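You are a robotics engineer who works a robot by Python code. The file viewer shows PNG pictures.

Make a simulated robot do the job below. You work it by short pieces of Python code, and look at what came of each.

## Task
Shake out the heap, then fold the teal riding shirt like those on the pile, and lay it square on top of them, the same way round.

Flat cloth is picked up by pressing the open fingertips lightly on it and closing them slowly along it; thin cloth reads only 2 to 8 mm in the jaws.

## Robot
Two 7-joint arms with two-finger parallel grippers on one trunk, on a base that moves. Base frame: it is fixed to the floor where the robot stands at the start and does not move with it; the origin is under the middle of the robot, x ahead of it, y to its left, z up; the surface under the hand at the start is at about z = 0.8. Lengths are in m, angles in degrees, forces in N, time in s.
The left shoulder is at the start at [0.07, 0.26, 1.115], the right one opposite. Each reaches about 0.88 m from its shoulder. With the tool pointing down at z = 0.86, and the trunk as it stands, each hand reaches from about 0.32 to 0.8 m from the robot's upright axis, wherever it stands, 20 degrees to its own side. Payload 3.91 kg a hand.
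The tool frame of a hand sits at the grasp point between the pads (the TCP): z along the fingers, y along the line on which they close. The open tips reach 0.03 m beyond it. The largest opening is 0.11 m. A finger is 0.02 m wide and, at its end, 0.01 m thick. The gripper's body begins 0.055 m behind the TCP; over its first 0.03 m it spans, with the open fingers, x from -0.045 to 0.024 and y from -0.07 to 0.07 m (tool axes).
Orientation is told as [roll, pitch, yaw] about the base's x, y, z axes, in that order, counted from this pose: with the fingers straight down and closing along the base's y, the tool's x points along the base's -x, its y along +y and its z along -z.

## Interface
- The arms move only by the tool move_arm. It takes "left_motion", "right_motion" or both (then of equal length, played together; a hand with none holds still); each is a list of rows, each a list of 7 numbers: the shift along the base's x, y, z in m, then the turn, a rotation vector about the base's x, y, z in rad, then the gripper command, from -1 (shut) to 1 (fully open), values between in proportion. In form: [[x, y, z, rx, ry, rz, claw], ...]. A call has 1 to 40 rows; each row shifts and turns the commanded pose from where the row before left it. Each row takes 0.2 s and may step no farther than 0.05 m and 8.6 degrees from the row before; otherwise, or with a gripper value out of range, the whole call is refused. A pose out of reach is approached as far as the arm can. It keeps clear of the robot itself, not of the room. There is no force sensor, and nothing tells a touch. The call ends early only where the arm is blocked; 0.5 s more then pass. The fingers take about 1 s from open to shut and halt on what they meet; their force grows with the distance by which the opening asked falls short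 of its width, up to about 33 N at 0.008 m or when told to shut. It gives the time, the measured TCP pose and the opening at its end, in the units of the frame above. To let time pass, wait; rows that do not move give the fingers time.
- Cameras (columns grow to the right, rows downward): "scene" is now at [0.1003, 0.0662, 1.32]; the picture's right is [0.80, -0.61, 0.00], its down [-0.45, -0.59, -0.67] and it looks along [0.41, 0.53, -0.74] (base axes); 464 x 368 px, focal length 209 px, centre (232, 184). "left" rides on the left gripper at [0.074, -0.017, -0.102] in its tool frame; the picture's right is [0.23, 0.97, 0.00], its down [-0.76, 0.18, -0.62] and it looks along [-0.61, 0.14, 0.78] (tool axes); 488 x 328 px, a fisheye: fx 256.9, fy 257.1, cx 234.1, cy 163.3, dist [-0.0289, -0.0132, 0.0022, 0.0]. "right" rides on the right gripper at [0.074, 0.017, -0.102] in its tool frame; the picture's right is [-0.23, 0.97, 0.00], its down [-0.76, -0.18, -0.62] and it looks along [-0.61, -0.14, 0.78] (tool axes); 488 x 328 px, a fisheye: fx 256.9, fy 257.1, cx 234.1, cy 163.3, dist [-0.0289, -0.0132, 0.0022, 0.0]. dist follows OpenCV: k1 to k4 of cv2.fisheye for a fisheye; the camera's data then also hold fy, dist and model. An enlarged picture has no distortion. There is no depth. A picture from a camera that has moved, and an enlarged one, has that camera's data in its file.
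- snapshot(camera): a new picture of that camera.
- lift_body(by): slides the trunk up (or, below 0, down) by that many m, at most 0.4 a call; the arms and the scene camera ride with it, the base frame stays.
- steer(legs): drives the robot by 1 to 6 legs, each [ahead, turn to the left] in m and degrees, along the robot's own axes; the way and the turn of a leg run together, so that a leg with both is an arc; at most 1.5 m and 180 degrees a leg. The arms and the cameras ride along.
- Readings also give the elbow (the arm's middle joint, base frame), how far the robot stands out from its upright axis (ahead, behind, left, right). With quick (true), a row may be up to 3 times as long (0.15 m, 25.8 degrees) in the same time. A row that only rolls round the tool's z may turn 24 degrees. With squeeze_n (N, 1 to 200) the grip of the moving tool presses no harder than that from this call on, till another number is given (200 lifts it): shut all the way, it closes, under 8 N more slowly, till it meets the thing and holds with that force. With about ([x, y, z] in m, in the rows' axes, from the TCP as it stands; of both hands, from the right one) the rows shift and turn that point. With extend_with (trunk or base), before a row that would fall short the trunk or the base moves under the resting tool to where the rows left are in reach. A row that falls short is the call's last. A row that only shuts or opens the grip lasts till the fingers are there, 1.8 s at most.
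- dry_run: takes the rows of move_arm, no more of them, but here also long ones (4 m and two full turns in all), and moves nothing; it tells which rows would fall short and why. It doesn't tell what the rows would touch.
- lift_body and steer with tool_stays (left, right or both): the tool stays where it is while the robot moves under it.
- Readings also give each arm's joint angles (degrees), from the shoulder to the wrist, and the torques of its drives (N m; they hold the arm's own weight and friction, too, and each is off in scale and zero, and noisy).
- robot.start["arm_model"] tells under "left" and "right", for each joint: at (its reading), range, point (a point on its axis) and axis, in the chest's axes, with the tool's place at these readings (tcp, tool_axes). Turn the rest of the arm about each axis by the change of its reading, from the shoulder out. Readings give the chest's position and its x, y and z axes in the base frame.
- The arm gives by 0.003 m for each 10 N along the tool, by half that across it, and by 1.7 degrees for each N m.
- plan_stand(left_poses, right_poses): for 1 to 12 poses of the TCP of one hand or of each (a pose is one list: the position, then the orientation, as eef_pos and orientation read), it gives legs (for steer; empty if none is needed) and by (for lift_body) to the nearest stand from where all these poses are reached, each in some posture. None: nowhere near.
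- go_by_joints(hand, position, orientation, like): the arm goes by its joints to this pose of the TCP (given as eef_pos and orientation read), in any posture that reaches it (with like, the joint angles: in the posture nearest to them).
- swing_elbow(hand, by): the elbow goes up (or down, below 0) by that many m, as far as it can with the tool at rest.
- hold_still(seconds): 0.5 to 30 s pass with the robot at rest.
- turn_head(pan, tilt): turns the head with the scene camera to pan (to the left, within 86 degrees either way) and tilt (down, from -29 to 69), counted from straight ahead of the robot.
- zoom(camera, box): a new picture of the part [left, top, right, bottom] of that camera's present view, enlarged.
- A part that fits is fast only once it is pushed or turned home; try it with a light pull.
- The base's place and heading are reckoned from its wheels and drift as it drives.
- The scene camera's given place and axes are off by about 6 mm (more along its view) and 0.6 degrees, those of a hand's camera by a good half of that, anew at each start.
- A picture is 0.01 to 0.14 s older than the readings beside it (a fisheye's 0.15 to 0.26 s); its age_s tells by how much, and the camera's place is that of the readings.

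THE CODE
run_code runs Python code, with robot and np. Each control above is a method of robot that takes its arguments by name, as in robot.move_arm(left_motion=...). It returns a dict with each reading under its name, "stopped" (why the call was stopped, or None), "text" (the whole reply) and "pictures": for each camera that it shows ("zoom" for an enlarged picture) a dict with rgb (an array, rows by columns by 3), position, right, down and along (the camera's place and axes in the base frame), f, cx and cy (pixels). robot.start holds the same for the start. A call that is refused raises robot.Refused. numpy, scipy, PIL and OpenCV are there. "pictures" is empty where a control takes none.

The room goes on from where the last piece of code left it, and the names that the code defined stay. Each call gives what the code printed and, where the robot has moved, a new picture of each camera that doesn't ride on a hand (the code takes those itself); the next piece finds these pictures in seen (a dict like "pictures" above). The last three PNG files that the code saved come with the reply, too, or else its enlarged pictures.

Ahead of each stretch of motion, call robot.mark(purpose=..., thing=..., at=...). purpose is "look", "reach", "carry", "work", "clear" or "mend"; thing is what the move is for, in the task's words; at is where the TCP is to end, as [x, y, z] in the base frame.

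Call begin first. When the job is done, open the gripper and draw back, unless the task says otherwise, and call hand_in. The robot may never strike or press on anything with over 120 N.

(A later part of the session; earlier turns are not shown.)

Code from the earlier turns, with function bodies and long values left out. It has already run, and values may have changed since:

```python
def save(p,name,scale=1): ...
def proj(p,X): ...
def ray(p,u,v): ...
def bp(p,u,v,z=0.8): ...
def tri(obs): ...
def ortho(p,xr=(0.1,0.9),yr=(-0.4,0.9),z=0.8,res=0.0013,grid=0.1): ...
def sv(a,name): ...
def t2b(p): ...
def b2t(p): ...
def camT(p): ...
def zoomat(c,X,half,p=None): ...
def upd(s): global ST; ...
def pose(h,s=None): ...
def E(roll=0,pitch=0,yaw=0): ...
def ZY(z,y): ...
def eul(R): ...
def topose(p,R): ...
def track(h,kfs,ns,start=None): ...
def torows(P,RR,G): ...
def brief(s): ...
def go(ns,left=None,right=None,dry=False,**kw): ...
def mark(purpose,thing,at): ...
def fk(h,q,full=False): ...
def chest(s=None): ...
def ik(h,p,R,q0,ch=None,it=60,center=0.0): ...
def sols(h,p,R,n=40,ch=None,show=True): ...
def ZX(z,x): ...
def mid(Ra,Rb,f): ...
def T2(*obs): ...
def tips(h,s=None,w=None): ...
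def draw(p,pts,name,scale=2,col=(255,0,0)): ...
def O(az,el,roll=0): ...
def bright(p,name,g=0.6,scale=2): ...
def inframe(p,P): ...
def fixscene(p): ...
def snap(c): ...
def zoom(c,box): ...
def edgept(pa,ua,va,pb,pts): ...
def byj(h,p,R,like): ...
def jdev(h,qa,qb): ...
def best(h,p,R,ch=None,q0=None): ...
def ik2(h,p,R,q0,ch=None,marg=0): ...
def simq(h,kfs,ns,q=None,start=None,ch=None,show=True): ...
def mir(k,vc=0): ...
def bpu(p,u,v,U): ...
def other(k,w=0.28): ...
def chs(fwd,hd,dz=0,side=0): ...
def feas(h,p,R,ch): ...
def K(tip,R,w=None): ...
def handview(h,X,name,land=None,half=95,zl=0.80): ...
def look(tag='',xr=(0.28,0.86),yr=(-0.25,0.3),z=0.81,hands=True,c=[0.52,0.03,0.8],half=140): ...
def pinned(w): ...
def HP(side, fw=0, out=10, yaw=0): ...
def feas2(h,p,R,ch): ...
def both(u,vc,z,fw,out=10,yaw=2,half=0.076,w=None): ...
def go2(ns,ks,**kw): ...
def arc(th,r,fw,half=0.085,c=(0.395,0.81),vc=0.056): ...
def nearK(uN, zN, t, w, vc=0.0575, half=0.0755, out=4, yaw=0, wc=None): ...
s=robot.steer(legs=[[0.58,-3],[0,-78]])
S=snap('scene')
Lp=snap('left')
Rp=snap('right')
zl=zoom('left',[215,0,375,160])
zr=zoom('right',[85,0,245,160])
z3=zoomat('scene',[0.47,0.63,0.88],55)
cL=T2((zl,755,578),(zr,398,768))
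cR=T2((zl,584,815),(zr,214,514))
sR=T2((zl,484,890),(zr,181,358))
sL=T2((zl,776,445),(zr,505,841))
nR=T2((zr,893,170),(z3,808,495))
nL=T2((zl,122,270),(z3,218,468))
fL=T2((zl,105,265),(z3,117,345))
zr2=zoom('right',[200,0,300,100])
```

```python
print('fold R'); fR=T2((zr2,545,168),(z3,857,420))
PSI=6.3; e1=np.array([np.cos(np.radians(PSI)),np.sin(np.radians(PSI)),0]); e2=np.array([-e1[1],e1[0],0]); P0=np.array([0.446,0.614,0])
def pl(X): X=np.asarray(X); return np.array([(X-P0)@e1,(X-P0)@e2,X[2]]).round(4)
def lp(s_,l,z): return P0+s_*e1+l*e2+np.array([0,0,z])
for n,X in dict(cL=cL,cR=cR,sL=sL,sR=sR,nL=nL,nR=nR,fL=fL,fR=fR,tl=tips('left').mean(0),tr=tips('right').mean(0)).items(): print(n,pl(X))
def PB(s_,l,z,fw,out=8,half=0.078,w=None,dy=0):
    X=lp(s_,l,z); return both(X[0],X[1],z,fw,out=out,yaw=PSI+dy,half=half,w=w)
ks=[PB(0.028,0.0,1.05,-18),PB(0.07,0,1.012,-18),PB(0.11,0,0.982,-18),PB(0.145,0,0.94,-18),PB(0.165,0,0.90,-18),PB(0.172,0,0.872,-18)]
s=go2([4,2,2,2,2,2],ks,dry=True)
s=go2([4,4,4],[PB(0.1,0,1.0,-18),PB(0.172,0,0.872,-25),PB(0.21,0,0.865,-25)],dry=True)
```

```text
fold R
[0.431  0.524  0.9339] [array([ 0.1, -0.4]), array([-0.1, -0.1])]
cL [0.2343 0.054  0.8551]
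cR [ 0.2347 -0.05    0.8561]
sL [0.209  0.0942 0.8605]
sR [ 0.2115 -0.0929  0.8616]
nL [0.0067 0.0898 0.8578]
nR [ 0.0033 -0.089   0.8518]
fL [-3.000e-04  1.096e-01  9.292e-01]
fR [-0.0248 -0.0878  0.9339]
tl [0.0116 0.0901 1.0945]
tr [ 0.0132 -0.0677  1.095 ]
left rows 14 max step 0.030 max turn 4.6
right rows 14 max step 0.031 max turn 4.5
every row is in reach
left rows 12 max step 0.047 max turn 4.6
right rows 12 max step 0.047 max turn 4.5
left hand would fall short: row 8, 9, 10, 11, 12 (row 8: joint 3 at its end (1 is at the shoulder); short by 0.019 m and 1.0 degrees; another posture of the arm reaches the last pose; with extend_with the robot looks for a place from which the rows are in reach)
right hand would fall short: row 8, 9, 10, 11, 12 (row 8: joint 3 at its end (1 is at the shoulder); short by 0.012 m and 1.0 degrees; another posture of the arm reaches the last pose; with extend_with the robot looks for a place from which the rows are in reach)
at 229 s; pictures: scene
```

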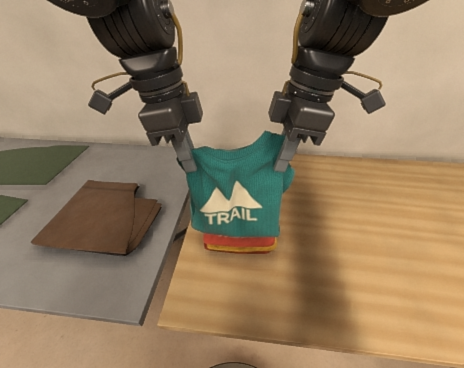

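```python
ks=[PB(0.028,0.0,1.05,-18),PB(0.07,0,1.012,-18),PB(0.11,0,0.982,-18),PB(0.145,0,0.94,-17),PB(0.165,0,0.90,-16),PB(0.174,0,0.872,-16)]
for e in ([PB(0.19,0,0.868,-10,w=0.04),PB(0.215,0,0.868,-4,w=0.09),PB(0.215,0,0.93,0,w=0.09)],[PB(0.19,0,0.868,-13,w=0.04),PB(0.215,0,0.868,-8,w=0.09),PB(0.215,0,0.93,-5,w=0.09)],[PB(0.19,0,0.868,-8,w=0.04),PB(0.25,0,0.868,0,w=0.09),PB(0.25,0,0.93,0,w=0.09)]):
    s=go2([4,2,2,2,2,2,3,3,3],ks+e,dry=True)
```

```text
left rows 23 max step 0.030 max turn 4.6
right rows 23 max step 0.031 max turn 4.5
every row is in reach
left rows 23 max step 0.030 max turn 4.6
right rows 23 max step 0.031 max turn 4.5
every row is in reach
left rows 23 max step 0.030 max turn 4.6
right rows 23 max step 0.031 max turn 4.5
every row is in reach
at 229 s; pictures: scene
```

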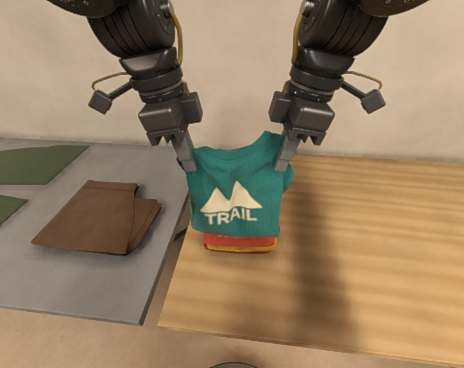

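```python
mark('carry','lay the folded teal riding shirt on the pile',list(lp(0.18,0,0.90)))
s=go2([5],[PB(0.045,0.0,1.040,-16)])
z3=zoomat('scene',[0.47,0.62,0.9],65); bright(z3,'a.png',0.8)
zl=zoom('left',[110,0,370,240]); zr=zoom('right',[100,0,360,240])
bright(zl,'b.png',0.7); bright(zr,'c.png',0.7)
```

```text
t=231.0 stopped=None
 left p=[0.4893 0.7009 1.0692] e=[-16.1  -7.6 -81.3] w=0.0087 q=[ 128   10 -112   89  -69   55   82] elb=[0.36 0.91 1.34]
 right p=[0.5078 0.5374 1.0688] e=[16.  -7.8 94.2] w=0.0078 q=[ 128   14 -112   92  -71   53   81] elb=[0.43 0.3  1.33]
 chest [0.02  0.572 1.114] base [-0.1546, 0.5546, 24.5]
at 231 s; pictures: scene, a.png, b.png, c.png
```

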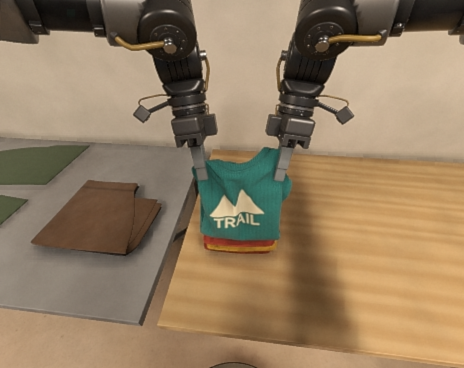

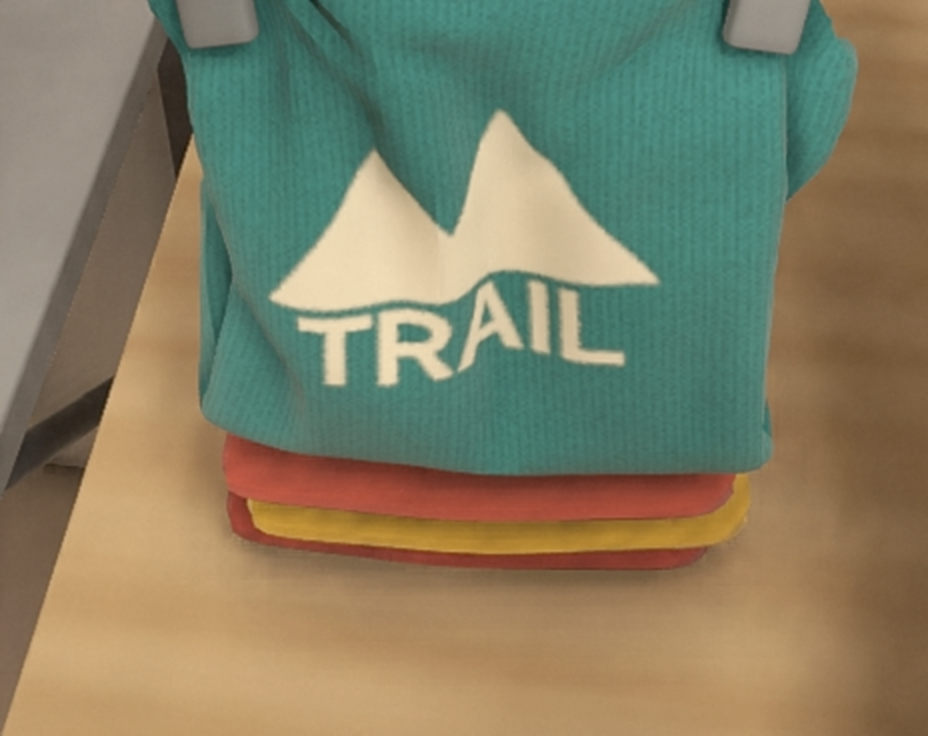

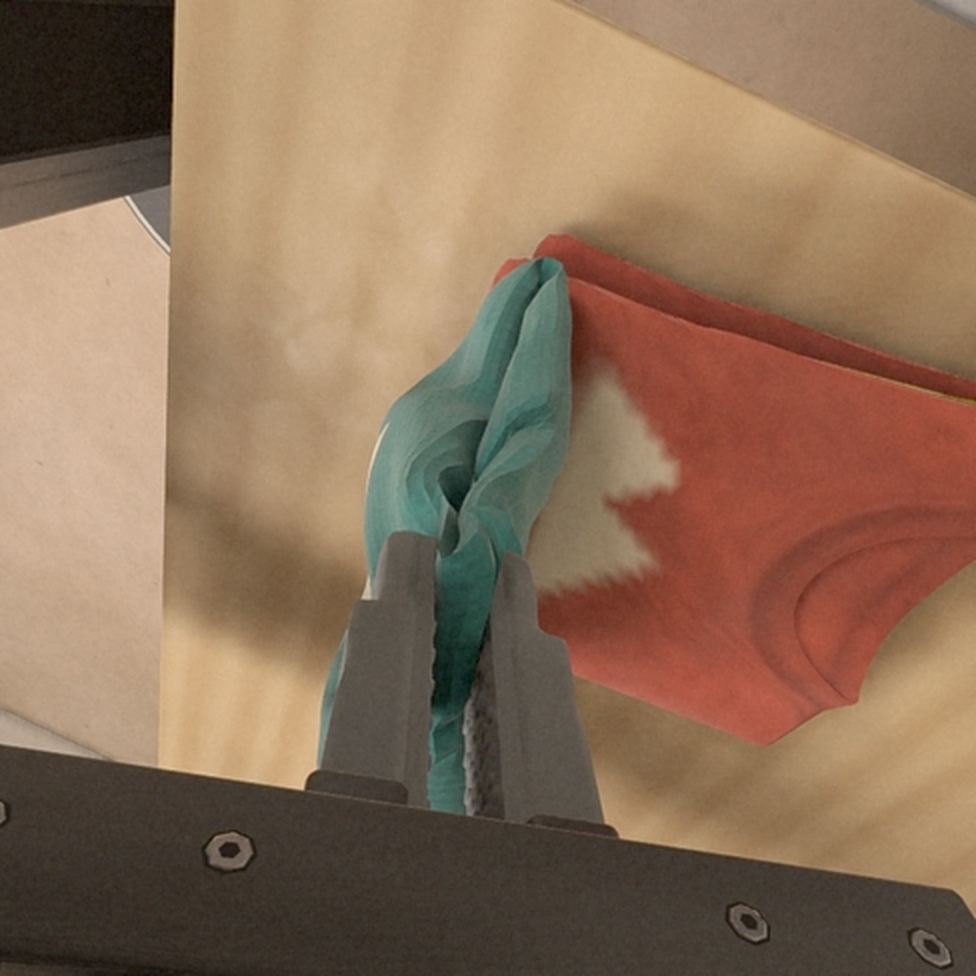

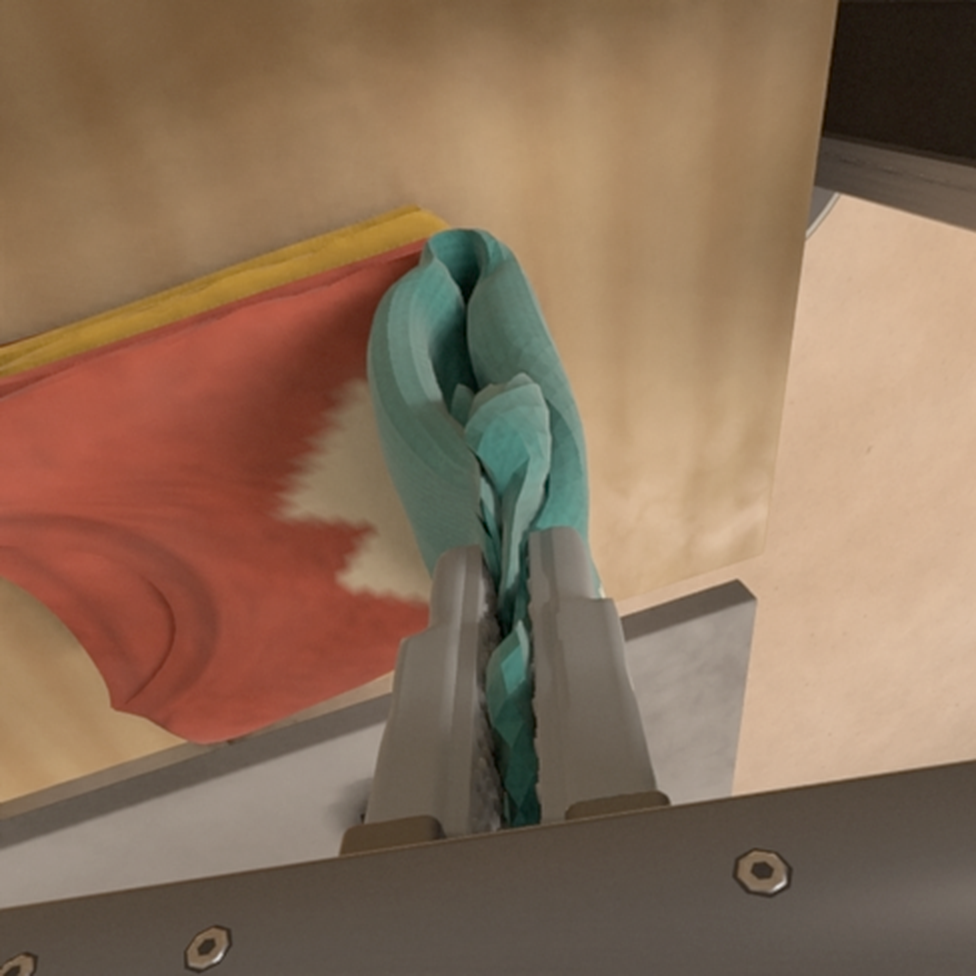

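```python
print(pl(T2((zl,545,257),(z3,203,412))))
print(pl(T2((zr,470,230),(z3,770,463))))
print(pl(T2((zl,510,260),(z3,227,482))))
```

```text
[0.456  0.714  0.8786] [array([-0.2, -1.2]), array([ 1. , -0.6])]
[0.0209 0.0983 0.8786]
[0.459 0.515 0.88 ] [array([ 0.1, -0.5]), array([-0.5, -0.3])]
[ 0.0021 -0.0998  0.88  ]
[0.4413 0.703  0.8593] [array([-0.4, -2.3]), array([ 2. , -1.1])]
[0.0051 0.089  0.8593]
at 231 s; pictures: none, as the robot has not moved
```

```python
ks=[PB(0.064,0,1.013,-17),PB(0.102,0,0.985,-17),PB(0.139,0,0.945,-17),PB(0.160,0,0.908,-16),PB(0.168,0,0.882,-16)]
s=go2([2,2,2,2,2],ks)
z3=zoomat('scene',lp(0.11,0,0.87),60); bright(z3,'a.png',0.8)
zl=zoom('left',[60,20,360,280]); zr=zoom('right',[110,20,410,280])
bright(zl,'b.png',0.7); bright(zr,'c.png',0.7)
```

```text
t=234.8 stopped=None
 left p=[0.6122 0.7148 0.9106] e=[-16.1  -7.7 -81.4] w=0.0087 q=[ 109   -5 -134   54  -61   59   63] elb=[0.42 0.83 1.21]
 right p=[0.6297 0.5513 0.9103] e=[16.1 -7.5 94. ] w=0.0078 q=[ 109   -1 -132   57  -64   56   62] elb=[0.48 0.39 1.22]
 chest [0.019 0.572 1.114] base [-0.1546, 0.5546, 24.5]
at 235 s; pictures: scene, a.png, b.png, c.png
```

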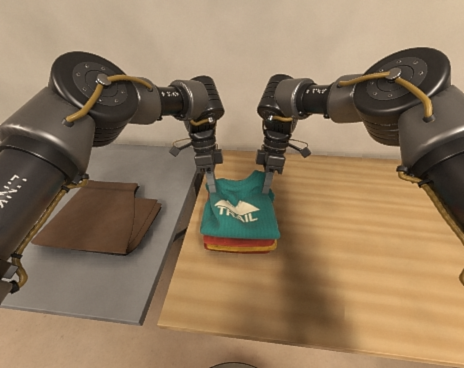

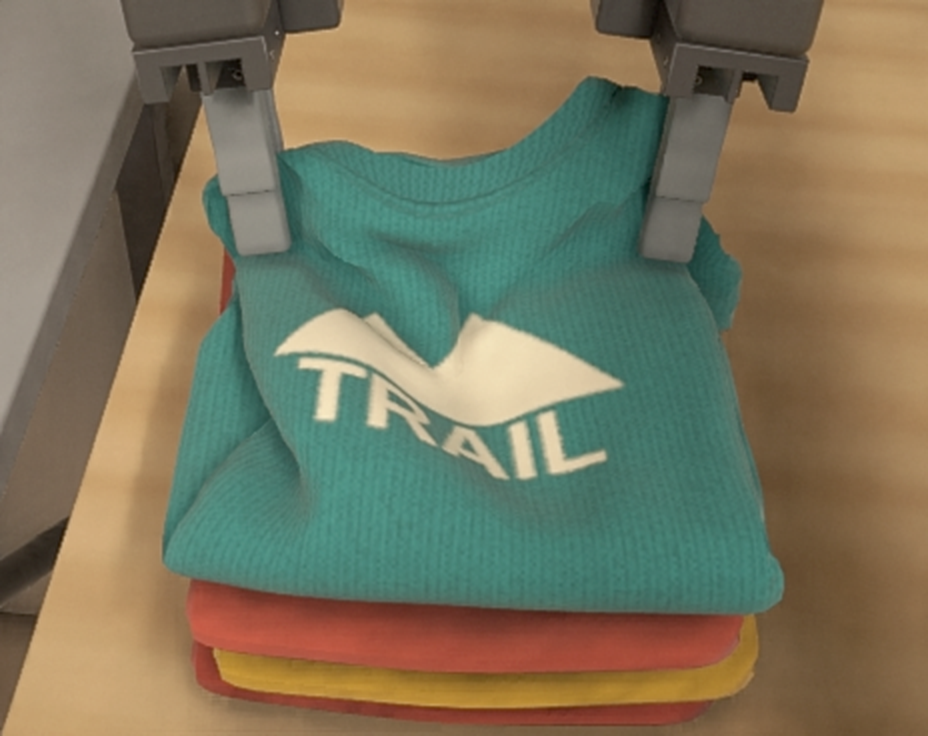

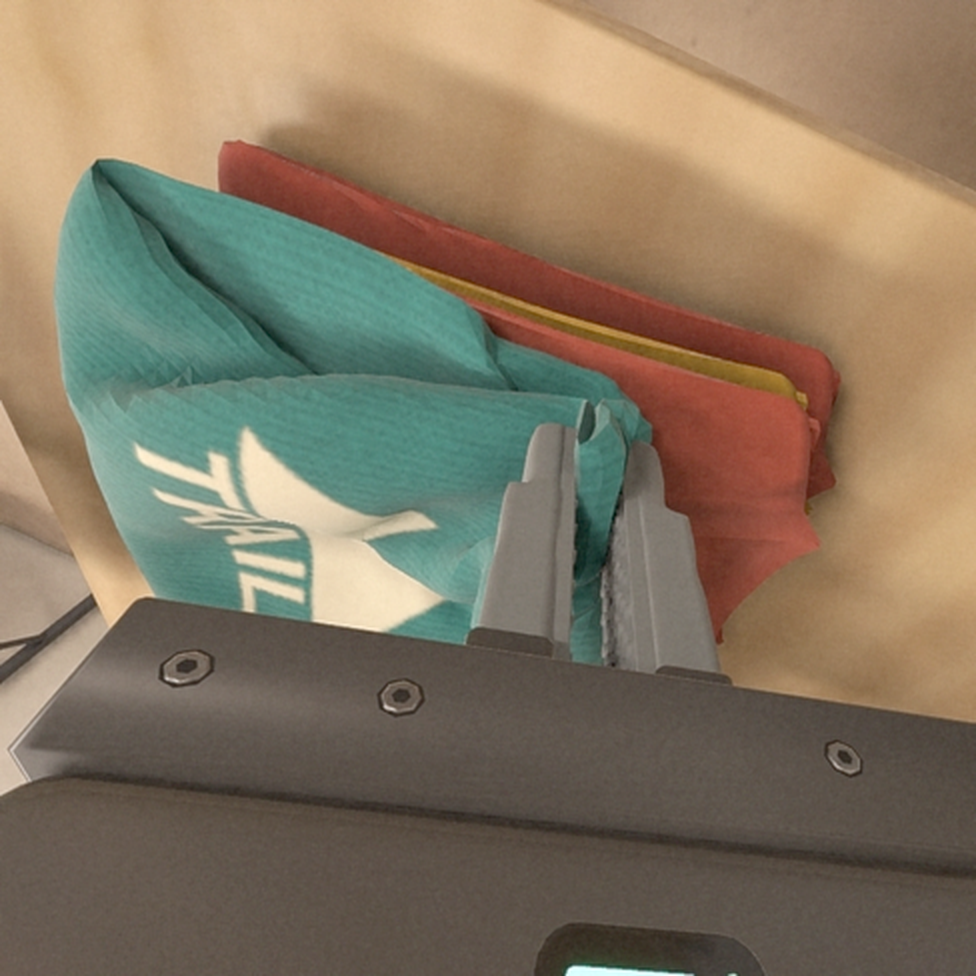

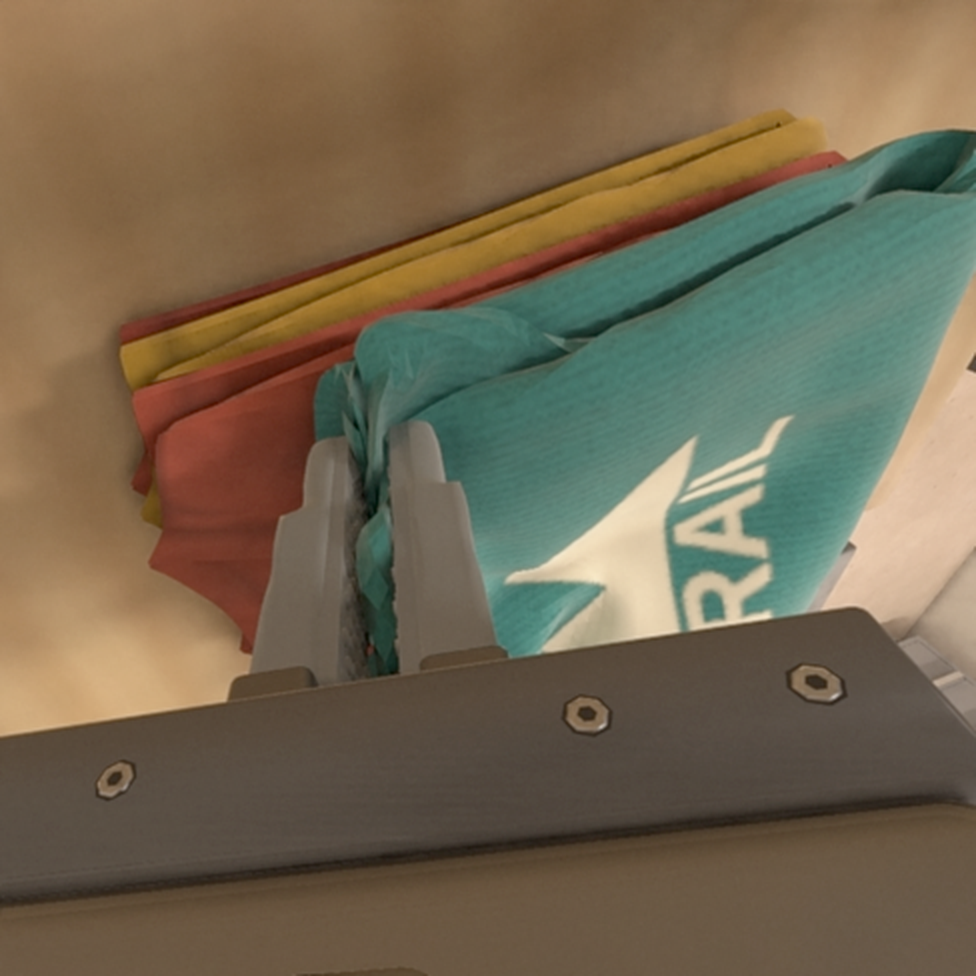

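```python
print('fold L',pl(T2((zl,98,162),(z3,165,560))))
zr2=zoom('right',[330,40,470,180]); bright(zr2,'a.png',0.7)
print('fold R',pl(T2((zr,985,140),(z3,782,595))))
print('mount left',pl(T2((zl,244,427),(z3,274,354))))
print('T foot',pl(T2((zl,137,447),(z3,314,420))))
print('peak L',pl(T2((zl,437,528),(z3,376,314))))
print('mount R',pl(T2((zr,697,437),(z3,624,385))))
print('peak R',pl(T2((zr,505,581),(z3,473,314))))
print('L end',pl(T2((zr,793,417),(z3,606,461))))
print('valley',pl(T2((zr,605,587),(z3,437,367))))
```

```text
[0.4592 0.7158 0.8703] [array([-1. , -1.9]), array([ 1.2, -0.4])]
fold L [0.0243 0.0998 0.8703]
[0.4627 0.5148 0.8829] [array([ 1.3, -2.1]), array([-1.2, -0.4])]
fold R [ 0.0057 -0.1004  0.8829]
[0.5241 0.6895 0.9052] [array([-0.3, -0.8]), array([ 0.5, -0.3])]
mount left [0.0859 0.0665 0.9052]
[0.4942 0.669  0.9093] [array([-1.1, -2.4]), array([ 1.6, -1.2])]
T foot [0.054  0.0494 0.9093]
[0.5685 0.6605 0.8828] [array([-0.3, -1.1]), array([ 0.7, -0.7])]
peak L [0.1269 0.0328 0.8828]
[0.5341 0.5682 0.895 ] [array([ 0.4, -1.1]), array([-0.6, -0.5])]
mount R [ 0.0826 -0.0552  0.895 ]
[0.5788 0.6254 0.8762] [array([ 0.1, -0.4]), array([-0.2, -0.3])]
peak R [ 0.1332 -0.0032  0.8762]
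[0.5009 0.573  0.8937] [array([ 0.5, -1.1]), array([-0.7, -0.6])]
L end [ 0.0501 -0.0468  0.8937]
[0.5438 0.6353 0.8844] [array([ 0.3, -1.1]), array([-0.6, -0.8])]
valley [0.0995 0.0105 0.8844]
at 235 s; pictures: a.png
```

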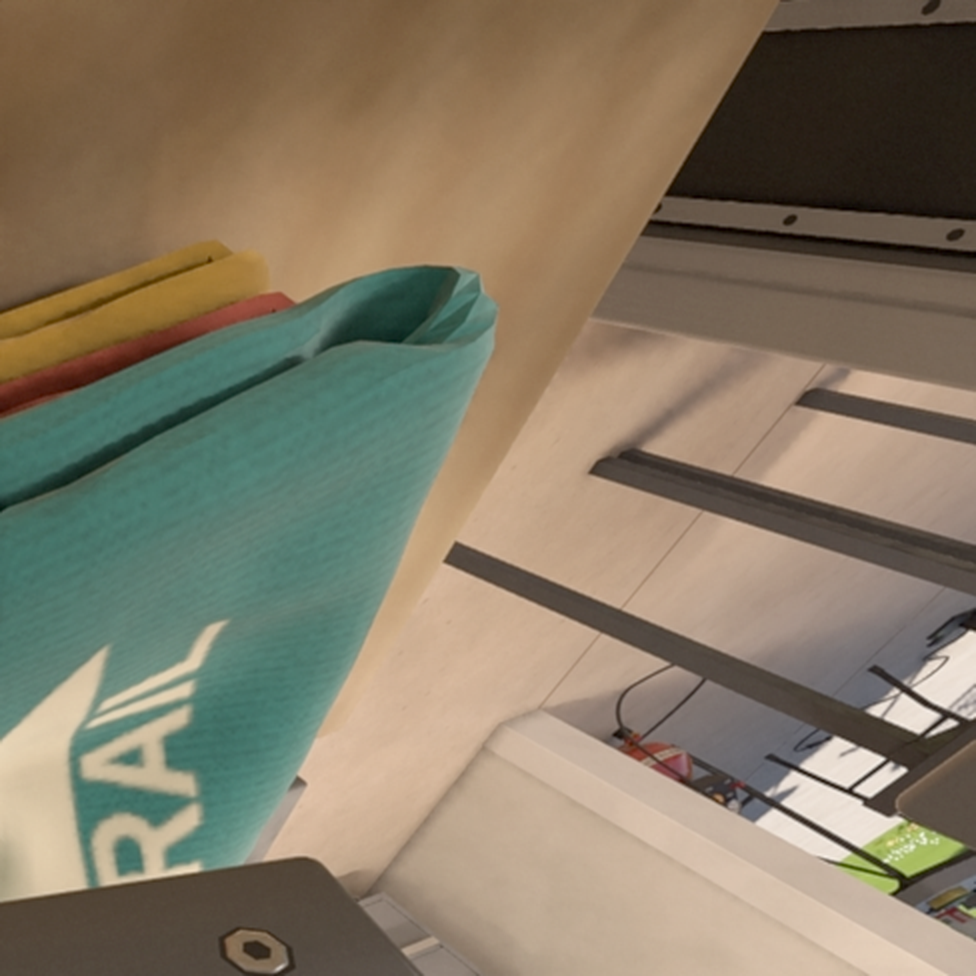

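```python
s=go2([2],[PB(0.175,0.003,0.877,-17,half=0.081)])
mark('clear','folded teal riding shirt: let go on the pile',list(lp(0.205,0.003,0.99)))
ks=[PB(0.188,0.003,0.877,-13,half=0.081,w=0.036),PB(0.214,0.003,0.880,-7,half=0.081,w=0.09),PB(0.205,0.003,0.96,-3,half=0.085,w=0.09)]
s=go2([3,4,3],ks,dry=True)
if 'every row' in s['text']:
    s=go2([3,4,3],ks)
    z3=zoomat('scene',lp(0.12,0,0.88),58); bright(z3,'a.png',0.8)
    zl=zoom('left',[60,0,340,260]); zr=zoom('right',[130,0,410,260])
    bright(zl,'b.png',0.7); bright(zr,'c.png',0.7)
```

```text
t=235.8 stopped=None
 left p=[0.6185 0.722  0.9058] e=[-16.9  -7.8 -81.6] w=0.0087 q=[ 108   -6 -138   51  -60   63   61] elb=[0.43 0.82 1.21]
 right p=[0.6376 0.5529 0.9063] e=[17.  -7.6 94.1] w=0.0078 q=[ 108   -4 -136   52  -63   61   60] elb=[0.48 0.41 1.21]
 chest [0.019 0.572 1.114] base [-0.1546, 0.5546, 24.6]
left rows 10 max step 0.037 max turn 1.5
right rows 10 max step 0.037 max turn 1.5
every row is in reach
t=238.7 stopped=None
 left p=[0.6416 0.729  0.9893] e=[ -3.6  -7.9 -83.3] w=0.0894 q=[ 118   -1 -132   59  -60   52   64] elb=[0.4  0.85 1.27]
 right p=[0.6603 0.5507 0.9888] e=[ 3.2 -8.1 95.8] w=0.0903 q=[ 118    2 -129   62  -62   48   64] elb=[0.46 0.37 1.27]
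 chest [0.019 0.572 1.114] base [-0.1546, 0.5546, 24.6]
at 239 s; pictures: scene, a.png, b.png, c.png
```

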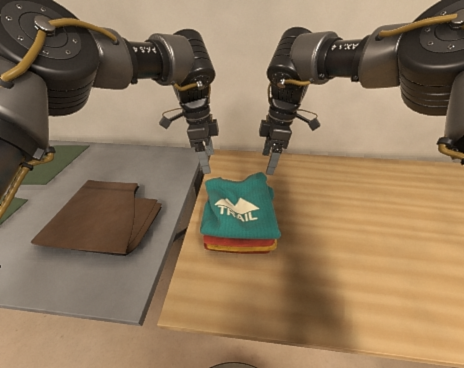

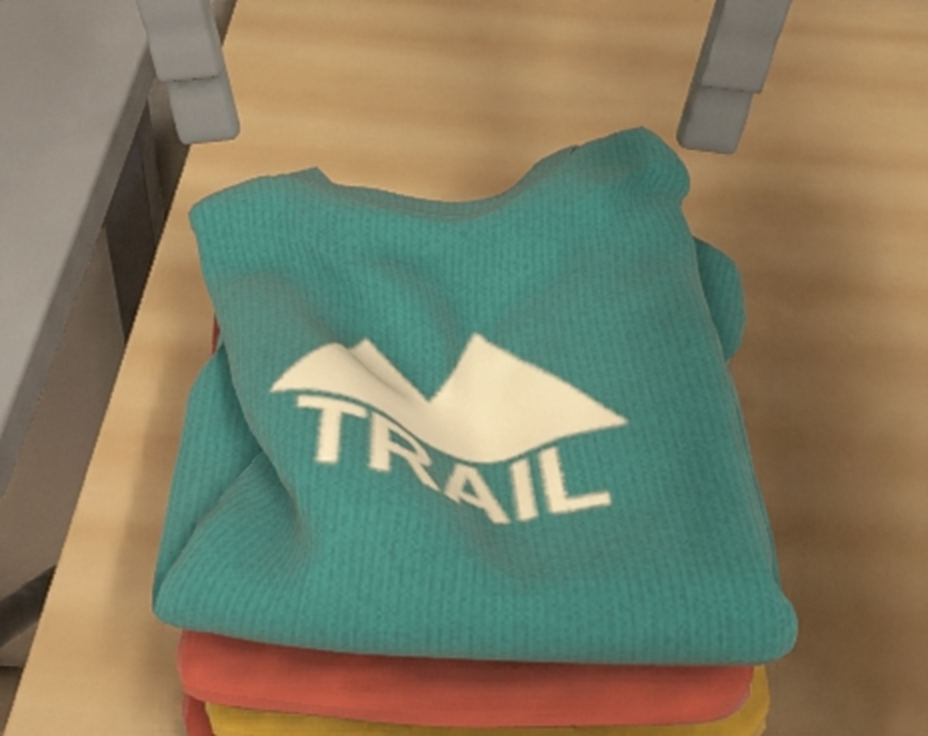

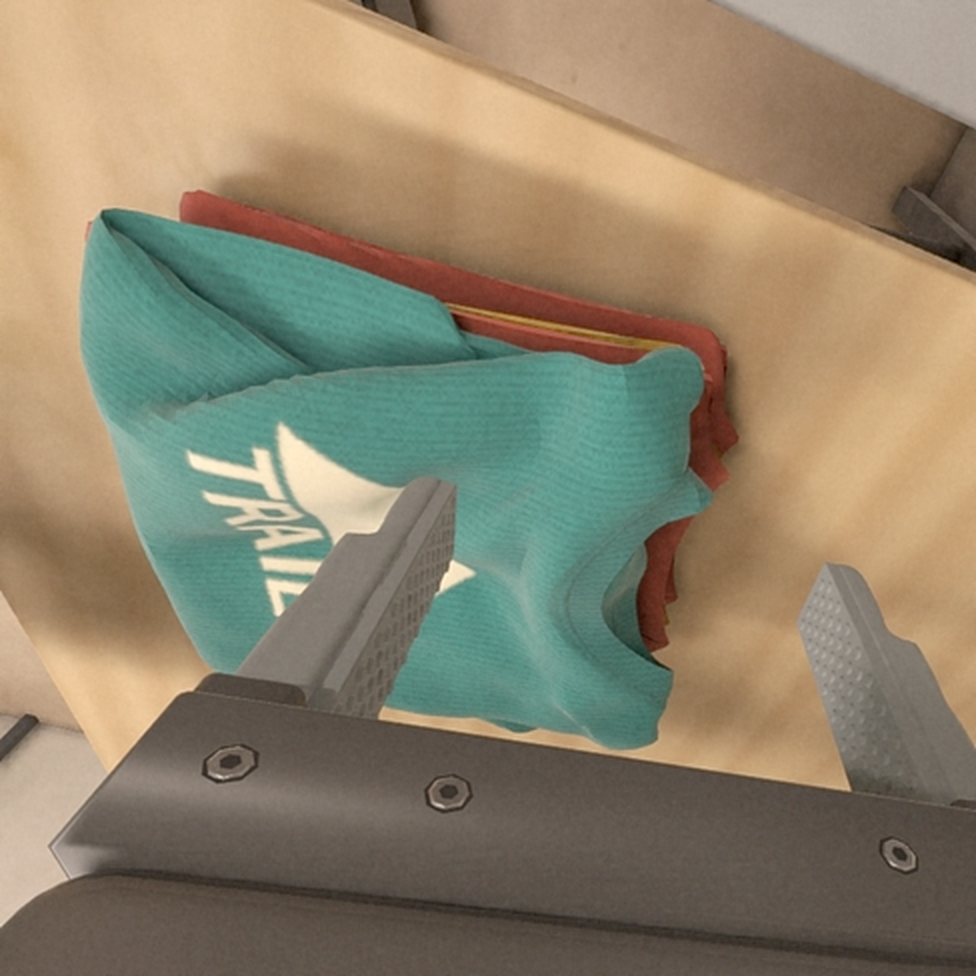

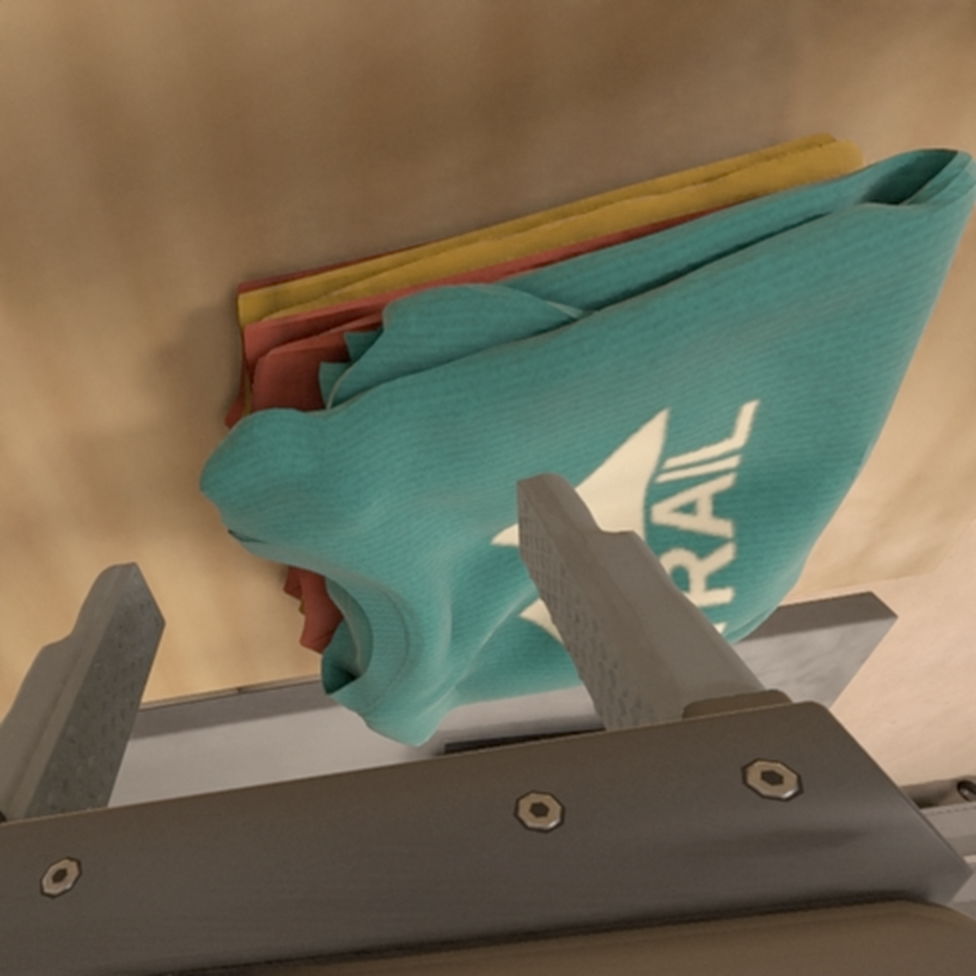

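```python
for n,o in dict(foldL=((zl,104,211),(z3,155,603)),foldR=((zr,968,155),(z3,797,635)),mountL=((zl,280,424),(z3,270,390)),Tfoot=((zl,190,453),(z3,317,462)),mountR=((zr,668,409),(z3,628,421)),Lend=((zr,756,402),(z3,610,503)),peakR=((zl,473,573),(zr,492,543),(z3,475,335)),collarL=((zl,714,492),(zr,327,692),(z3,317,168)),collarR=((zl,671,671),(zr,229,531),(z3,577,147)),shL=((zr,418,745),(z3,190,213)),shR=((zr,200,488),(z3,643,127))).items():
    print(n,pl(T2(*o)))
zl2=zoom('left',[60,20,220,180]); bright(zl2,'a.png',0.7)
zl3=zoom('left',[170,70,300,200]); bright(zl3,'b.png',0.7)
zr3=zoom('right',[165,50,315,200]); bright(zr3,'c.png',0.7)
```

```text
[0.46   0.7161 0.8732] [array([-0.6, -1. ]), array([ 0.7, -0.3])]
foldL [0.0251 0.0999 0.8732]
[0.4666 0.5131 0.8835] [array([0. , 0.1]), array([0.1, 0. ])]
foldR [ 0.0094 -0.1026  0.8835]
[0.5255 0.6883 0.9081] [array([-0.8, -1.8]), array([ 1.4, -0.8])]
mountL [0.0872 0.0651 0.9081]
[0.4959 0.6667 0.9094] [array([-1.1, -2.1]), array([ 1.8, -1.1])]
Tfoot [0.0554 0.0469 0.9094]
[0.5376 0.5688 0.8949] [array([ 0.1, -0.2]), array([-0.2, -0.1])]
mountR [ 0.086  -0.055   0.8949]
[0.5048 0.5732 0.8911] [array([ 0.2, -0.4]), array([-0.3, -0.2])]
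Lend [ 0.054  -0.047   0.8911]
[0.5867 0.6253 0.8804] [array([-0.6, -1.2]), array([-0. , -0.5]), array([ 0.6, -1.5])]
peakR [ 0.1411 -0.0042  0.8804]
[0.6659 0.7011 0.8846] [array([-1.8,  2.1]), array([-1.6, -0.3]), array([-2.6,  0.8])]
collarL [0.2281 0.0624 0.8846]
[0.6908 0.5978 0.8826] [array([1.1, 4.5]), array([-0.1, -1.6]), array([-4.2,  3.6])]
collarR [ 0.2415 -0.0429  0.8826]
[0.6209 0.7404 0.8972] [array([ 0.2, -0.4]), array([-0.3, -0.6])]
shL [0.1877 0.1064 0.8972]
[0.6935 0.5691 0.8984] [array([ 0.3, -1. ]), array([-0.6, -0.7])]
shR [ 0.2411 -0.0718  0.8984]
at 239 s; pictures: a.png, b.png, c.png
```

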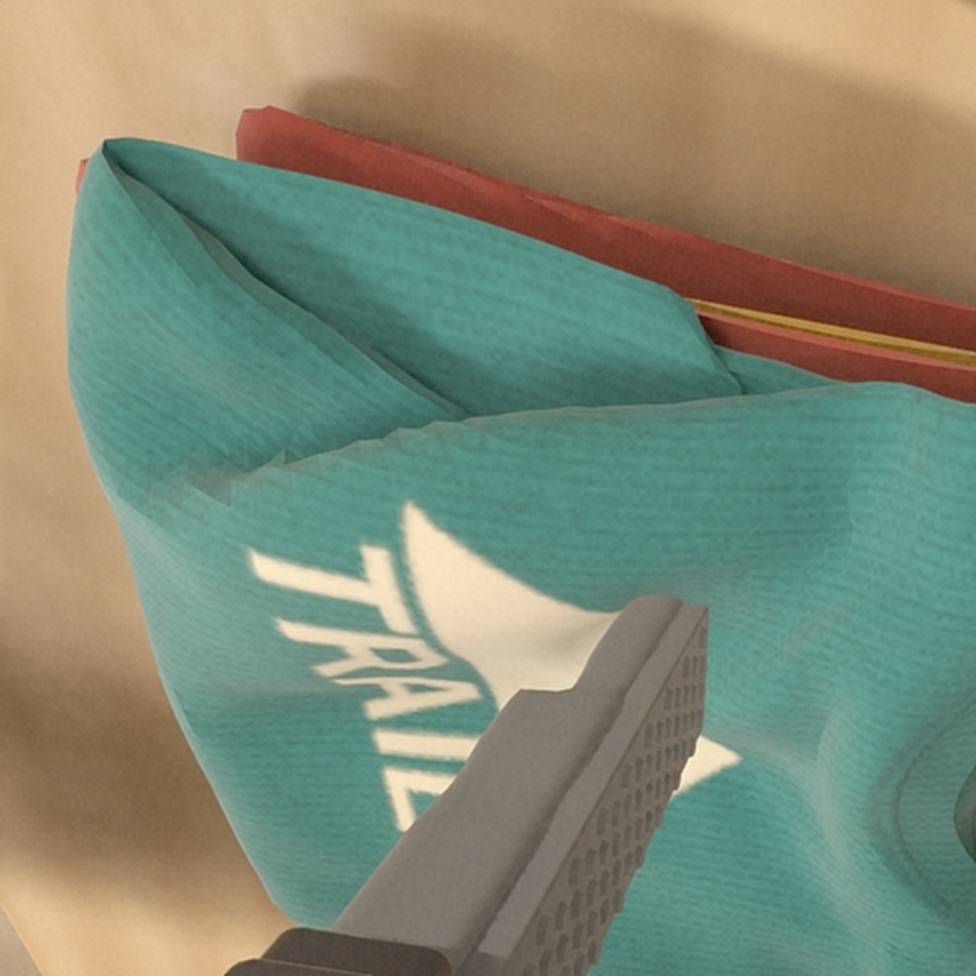

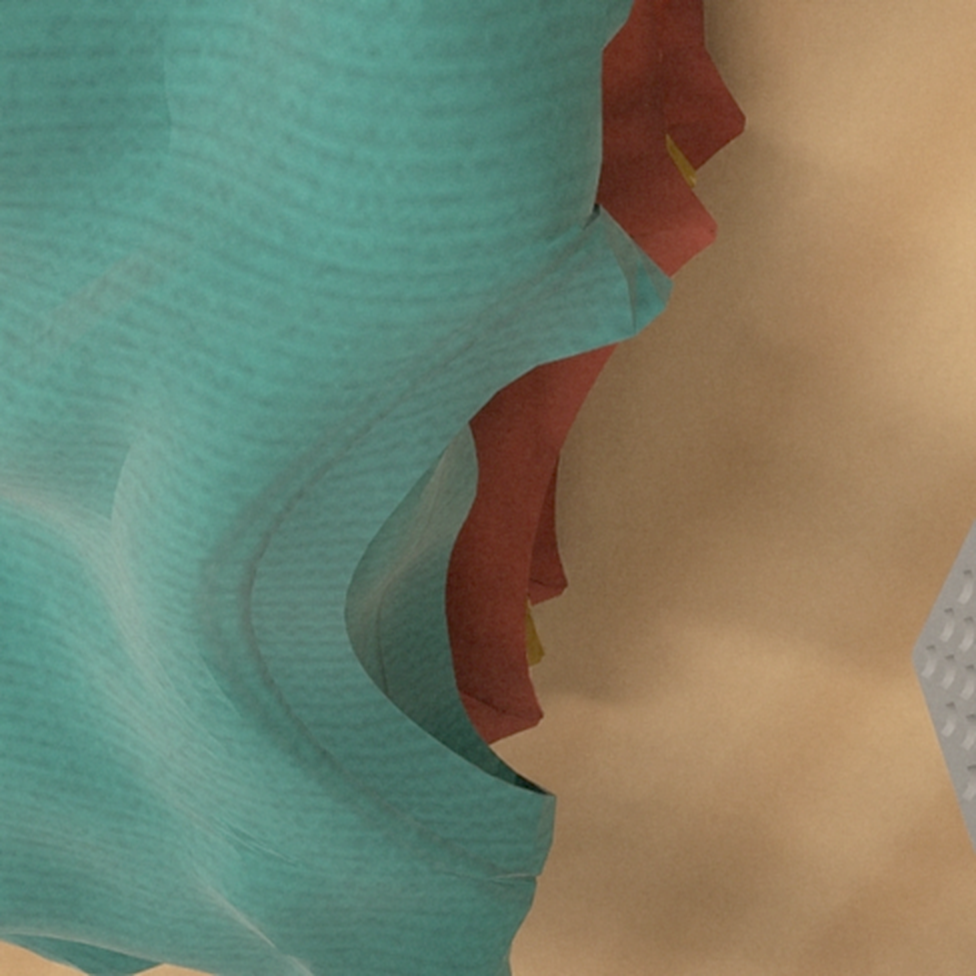

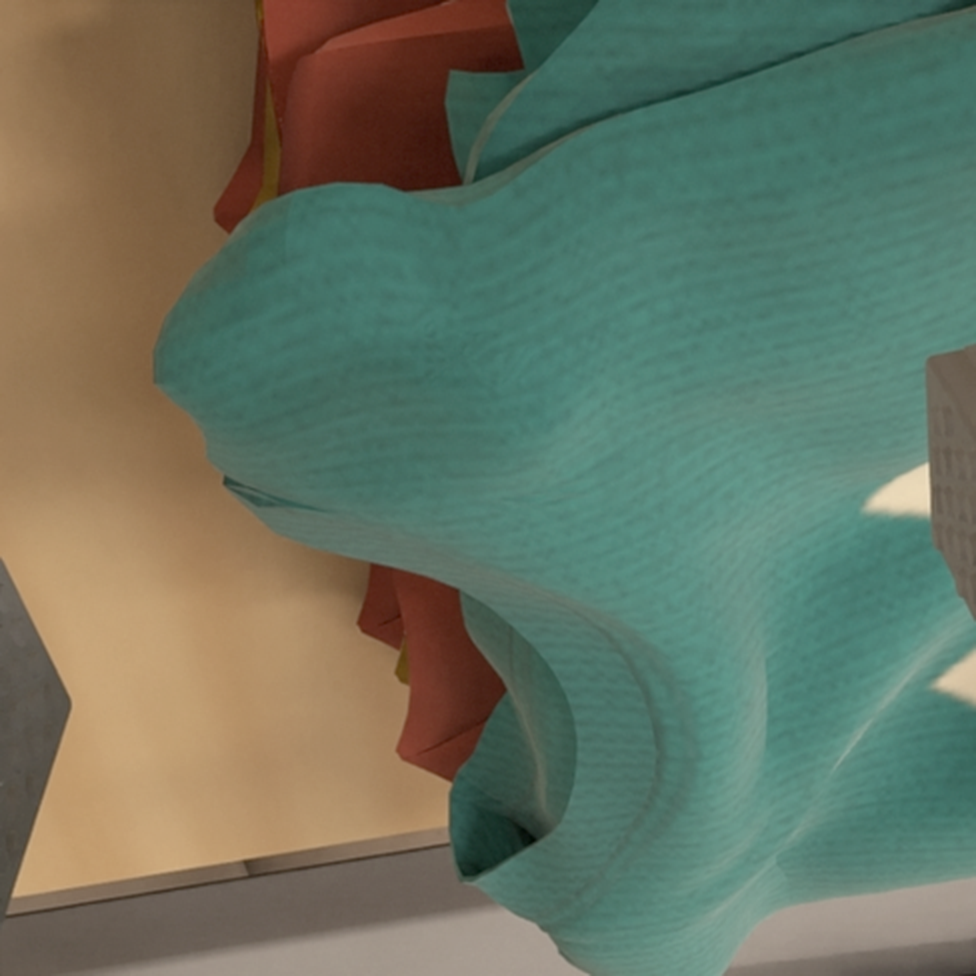

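```python
import time
def LK(s_,l,z,fw=0,out=10,w=None,dy=0): return K(lp(s_,l,z),HP('left',fw,out,PSI+dy),w)
def RK(s_,l,z,fw=0,out=10,w=None,dy=0): return K(lp(s_,l,z),HP('right',fw,out,PSI+dy),w)
kl=[LK(0.075,0.085,0.935,0,18,0.0)]; kr=[RK(0.06,-0.17,1.01,0,10,0.09)]
s=go([6],left=kl,right=kr,dry=True)
if 'every row' in s['text']:
    mark('reach','teal riding shirt: smooth its left edge',list(lp(0.075,0.09,0.96)))
    s=go([6],left=kl,right=kr)
    z3=zoomat('scene',lp(0.10,0.03,0.88),45); bright(z3,'a.png',0.8)
    zl=zoom('left',[130,20,370,240]); zr=zoom('right',[60,40,300,260])
    bright(zl,'b.png',0.7); bright(zr,'c.png',0.7)
```

```text
left rows 6 max step 0.029 max turn 1.8
right rows 6 max step 0.039 max turn 0.6
every row is in reach
t=241.1 stopped=None
 left p=[0.5101 0.716  0.963 ] e=[  0.3 -18.2 -83.5] w=0.0000 q=[ 117   23 -111  108  -53   21   90] elb=[0.37 1.   1.27]
 right p=[0.525  0.447  1.0398] e=[ 0.2 -9.8 96.1] w=0.0903 q=[ 130   31 -114  111  -64   33   83] elb=[0.41 0.19 1.32]
 chest [0.02  0.572 1.115] base [-0.1546, 0.5546, 24.6]
at 241 s; pictures: scene, a.png, b.png, c.png
```

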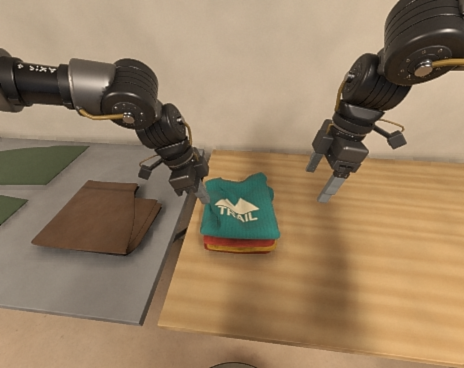

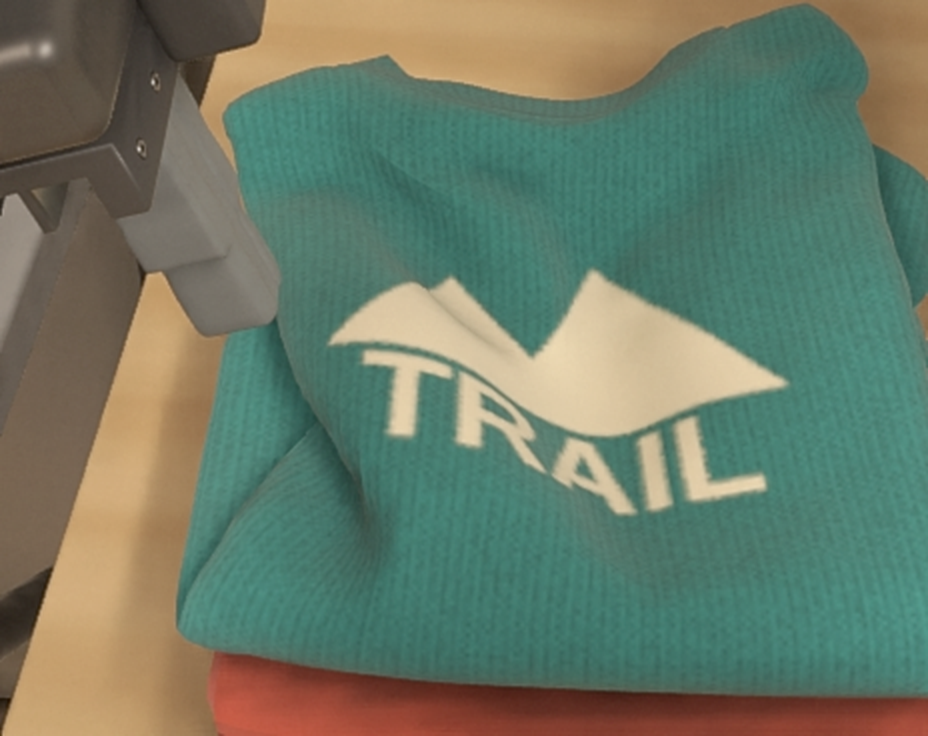

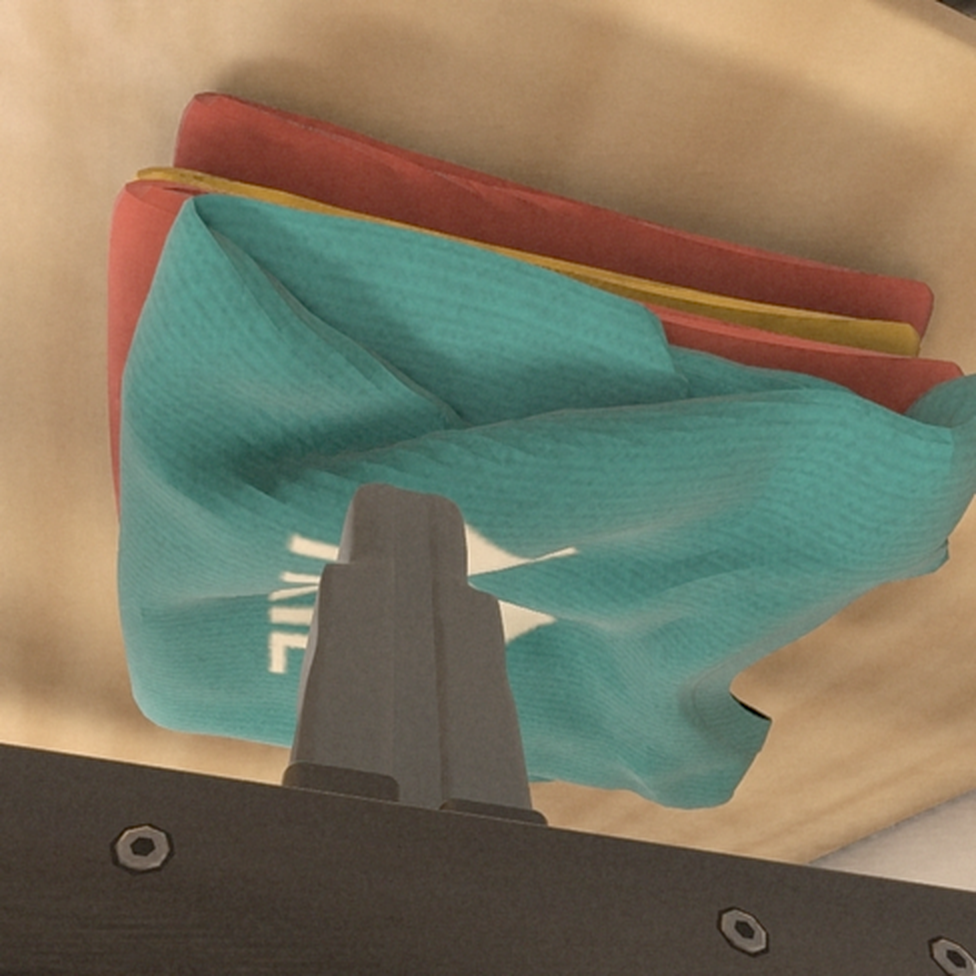

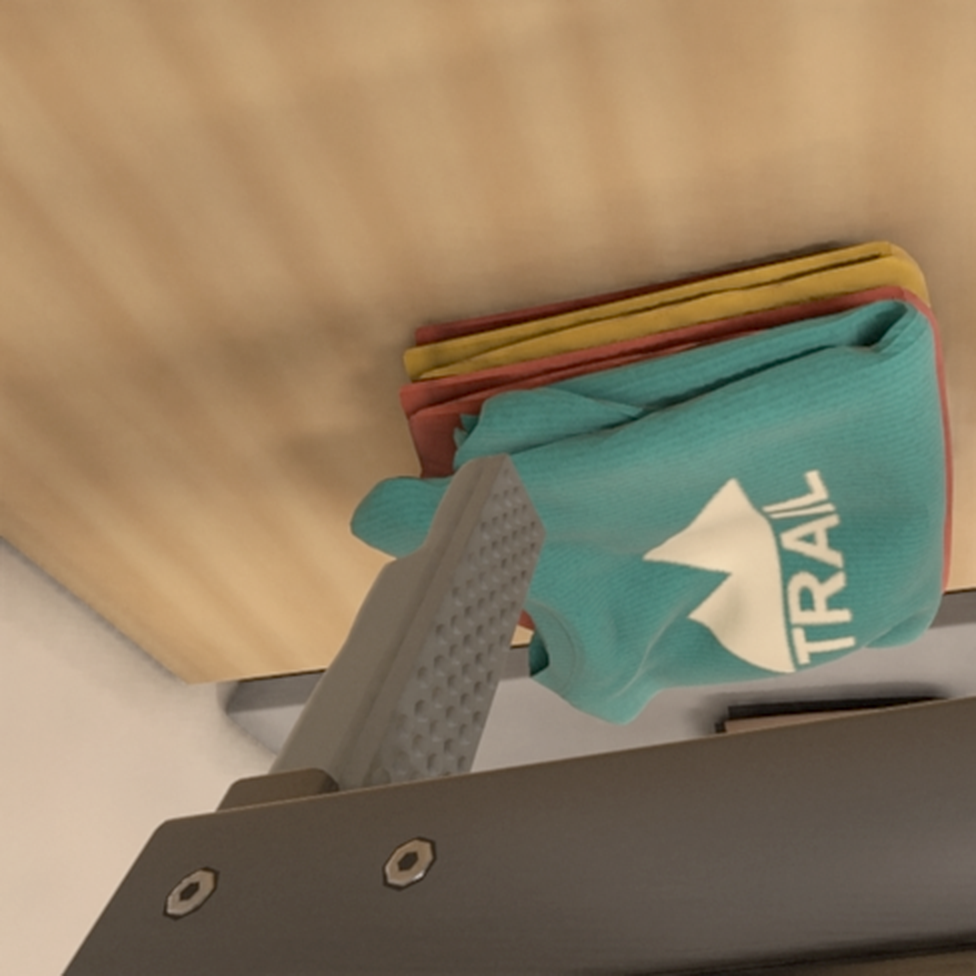

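```python
def dens(P,n=40):
    P=np.array(P,float); t=np.linspace(0,len(P)-1,n*len(P)); return np.stack([np.interp(t,range(len(P)),P[:,i]) for i in (0,1)],1)
def curve(pa,A,pb,B):
    D=dens(B)
    for a in A:
        best=None
        for b in D:
            X,e=tri([(pa,a[0]/2,a[1]/2),(pb,b[0]/2,b[1]/2)]); r=sum(np.linalg.norm(x) for x in e)
            if best is None or r<best[0]: best=(r,X,b)
        print(a,pl(best[1]),round(best[0],1),best[2].round())
curve(zl,[(195,200),(240,250),(300,305),(370,352),(420,390),(465,425)],z3,[(180,625),(190,575),(225,525),(270,470),(310,435),(335,415)])
print()
curve(zl,[(270,480),(340,457),(465,427),(560,408),(700,398),(810,388)],z3,[(372,550),(365,520),(350,470),(305,400),(280,330),(268,260),(245,200),(225,120)])
print()
curve(zl,[(300,208),(450,237),(560,272),(660,320)],z3,[(177,615),(195,500),(215,380),(228,335),(245,280)])
```

```text
(195, 200) [0.0238 0.0999 0.8736] 0.1 [181. 620.]
(240, 250) [0.0344 0.0967 0.8815] 0.1 [196. 566.]
(300, 305) [0.0478 0.0892 0.884 ] 0.4 [231. 518.]
(370, 352) [0.0641 0.081  0.8829] 0.2 [270. 470.]
(420, 390) [0.0774 0.0723 0.8808] 0.4 [308. 437.]
(465, 425) [0.0891 0.0652 0.8787] 8.5 [335. 415.]

(270, 480) [0.0472 0.0573 0.9042] 0.2 [350. 471.]
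(340, 457) [0.0618 0.0644 0.8997] 0.2 [328. 436.]
(465, 427) [0.0877 0.0755 0.8937] 0.3 [296. 375.]
(560, 408) [0.1078 0.0821 0.8884] 0.2 [281. 332.]
(700, 398) [0.1388 0.0891 0.8829] 0.2 [269. 264.]
(810, 388) [0.1611 0.0972 0.8816] 0.1 [250. 212.]

(300, 208) [0.0444 0.1019 0.8705] 0.3 [186. 560.]
(450, 237) [0.0759 0.1024 0.8677] 0.4 [200. 470.]
(560, 272) [0.1007 0.1019 0.8696] 0.2 [212. 396.]
(660, 320) [0.1251 0.099  0.8732] 0.1 [232. 322.]
at 241 s; pictures: none, as the robot has not moved
```

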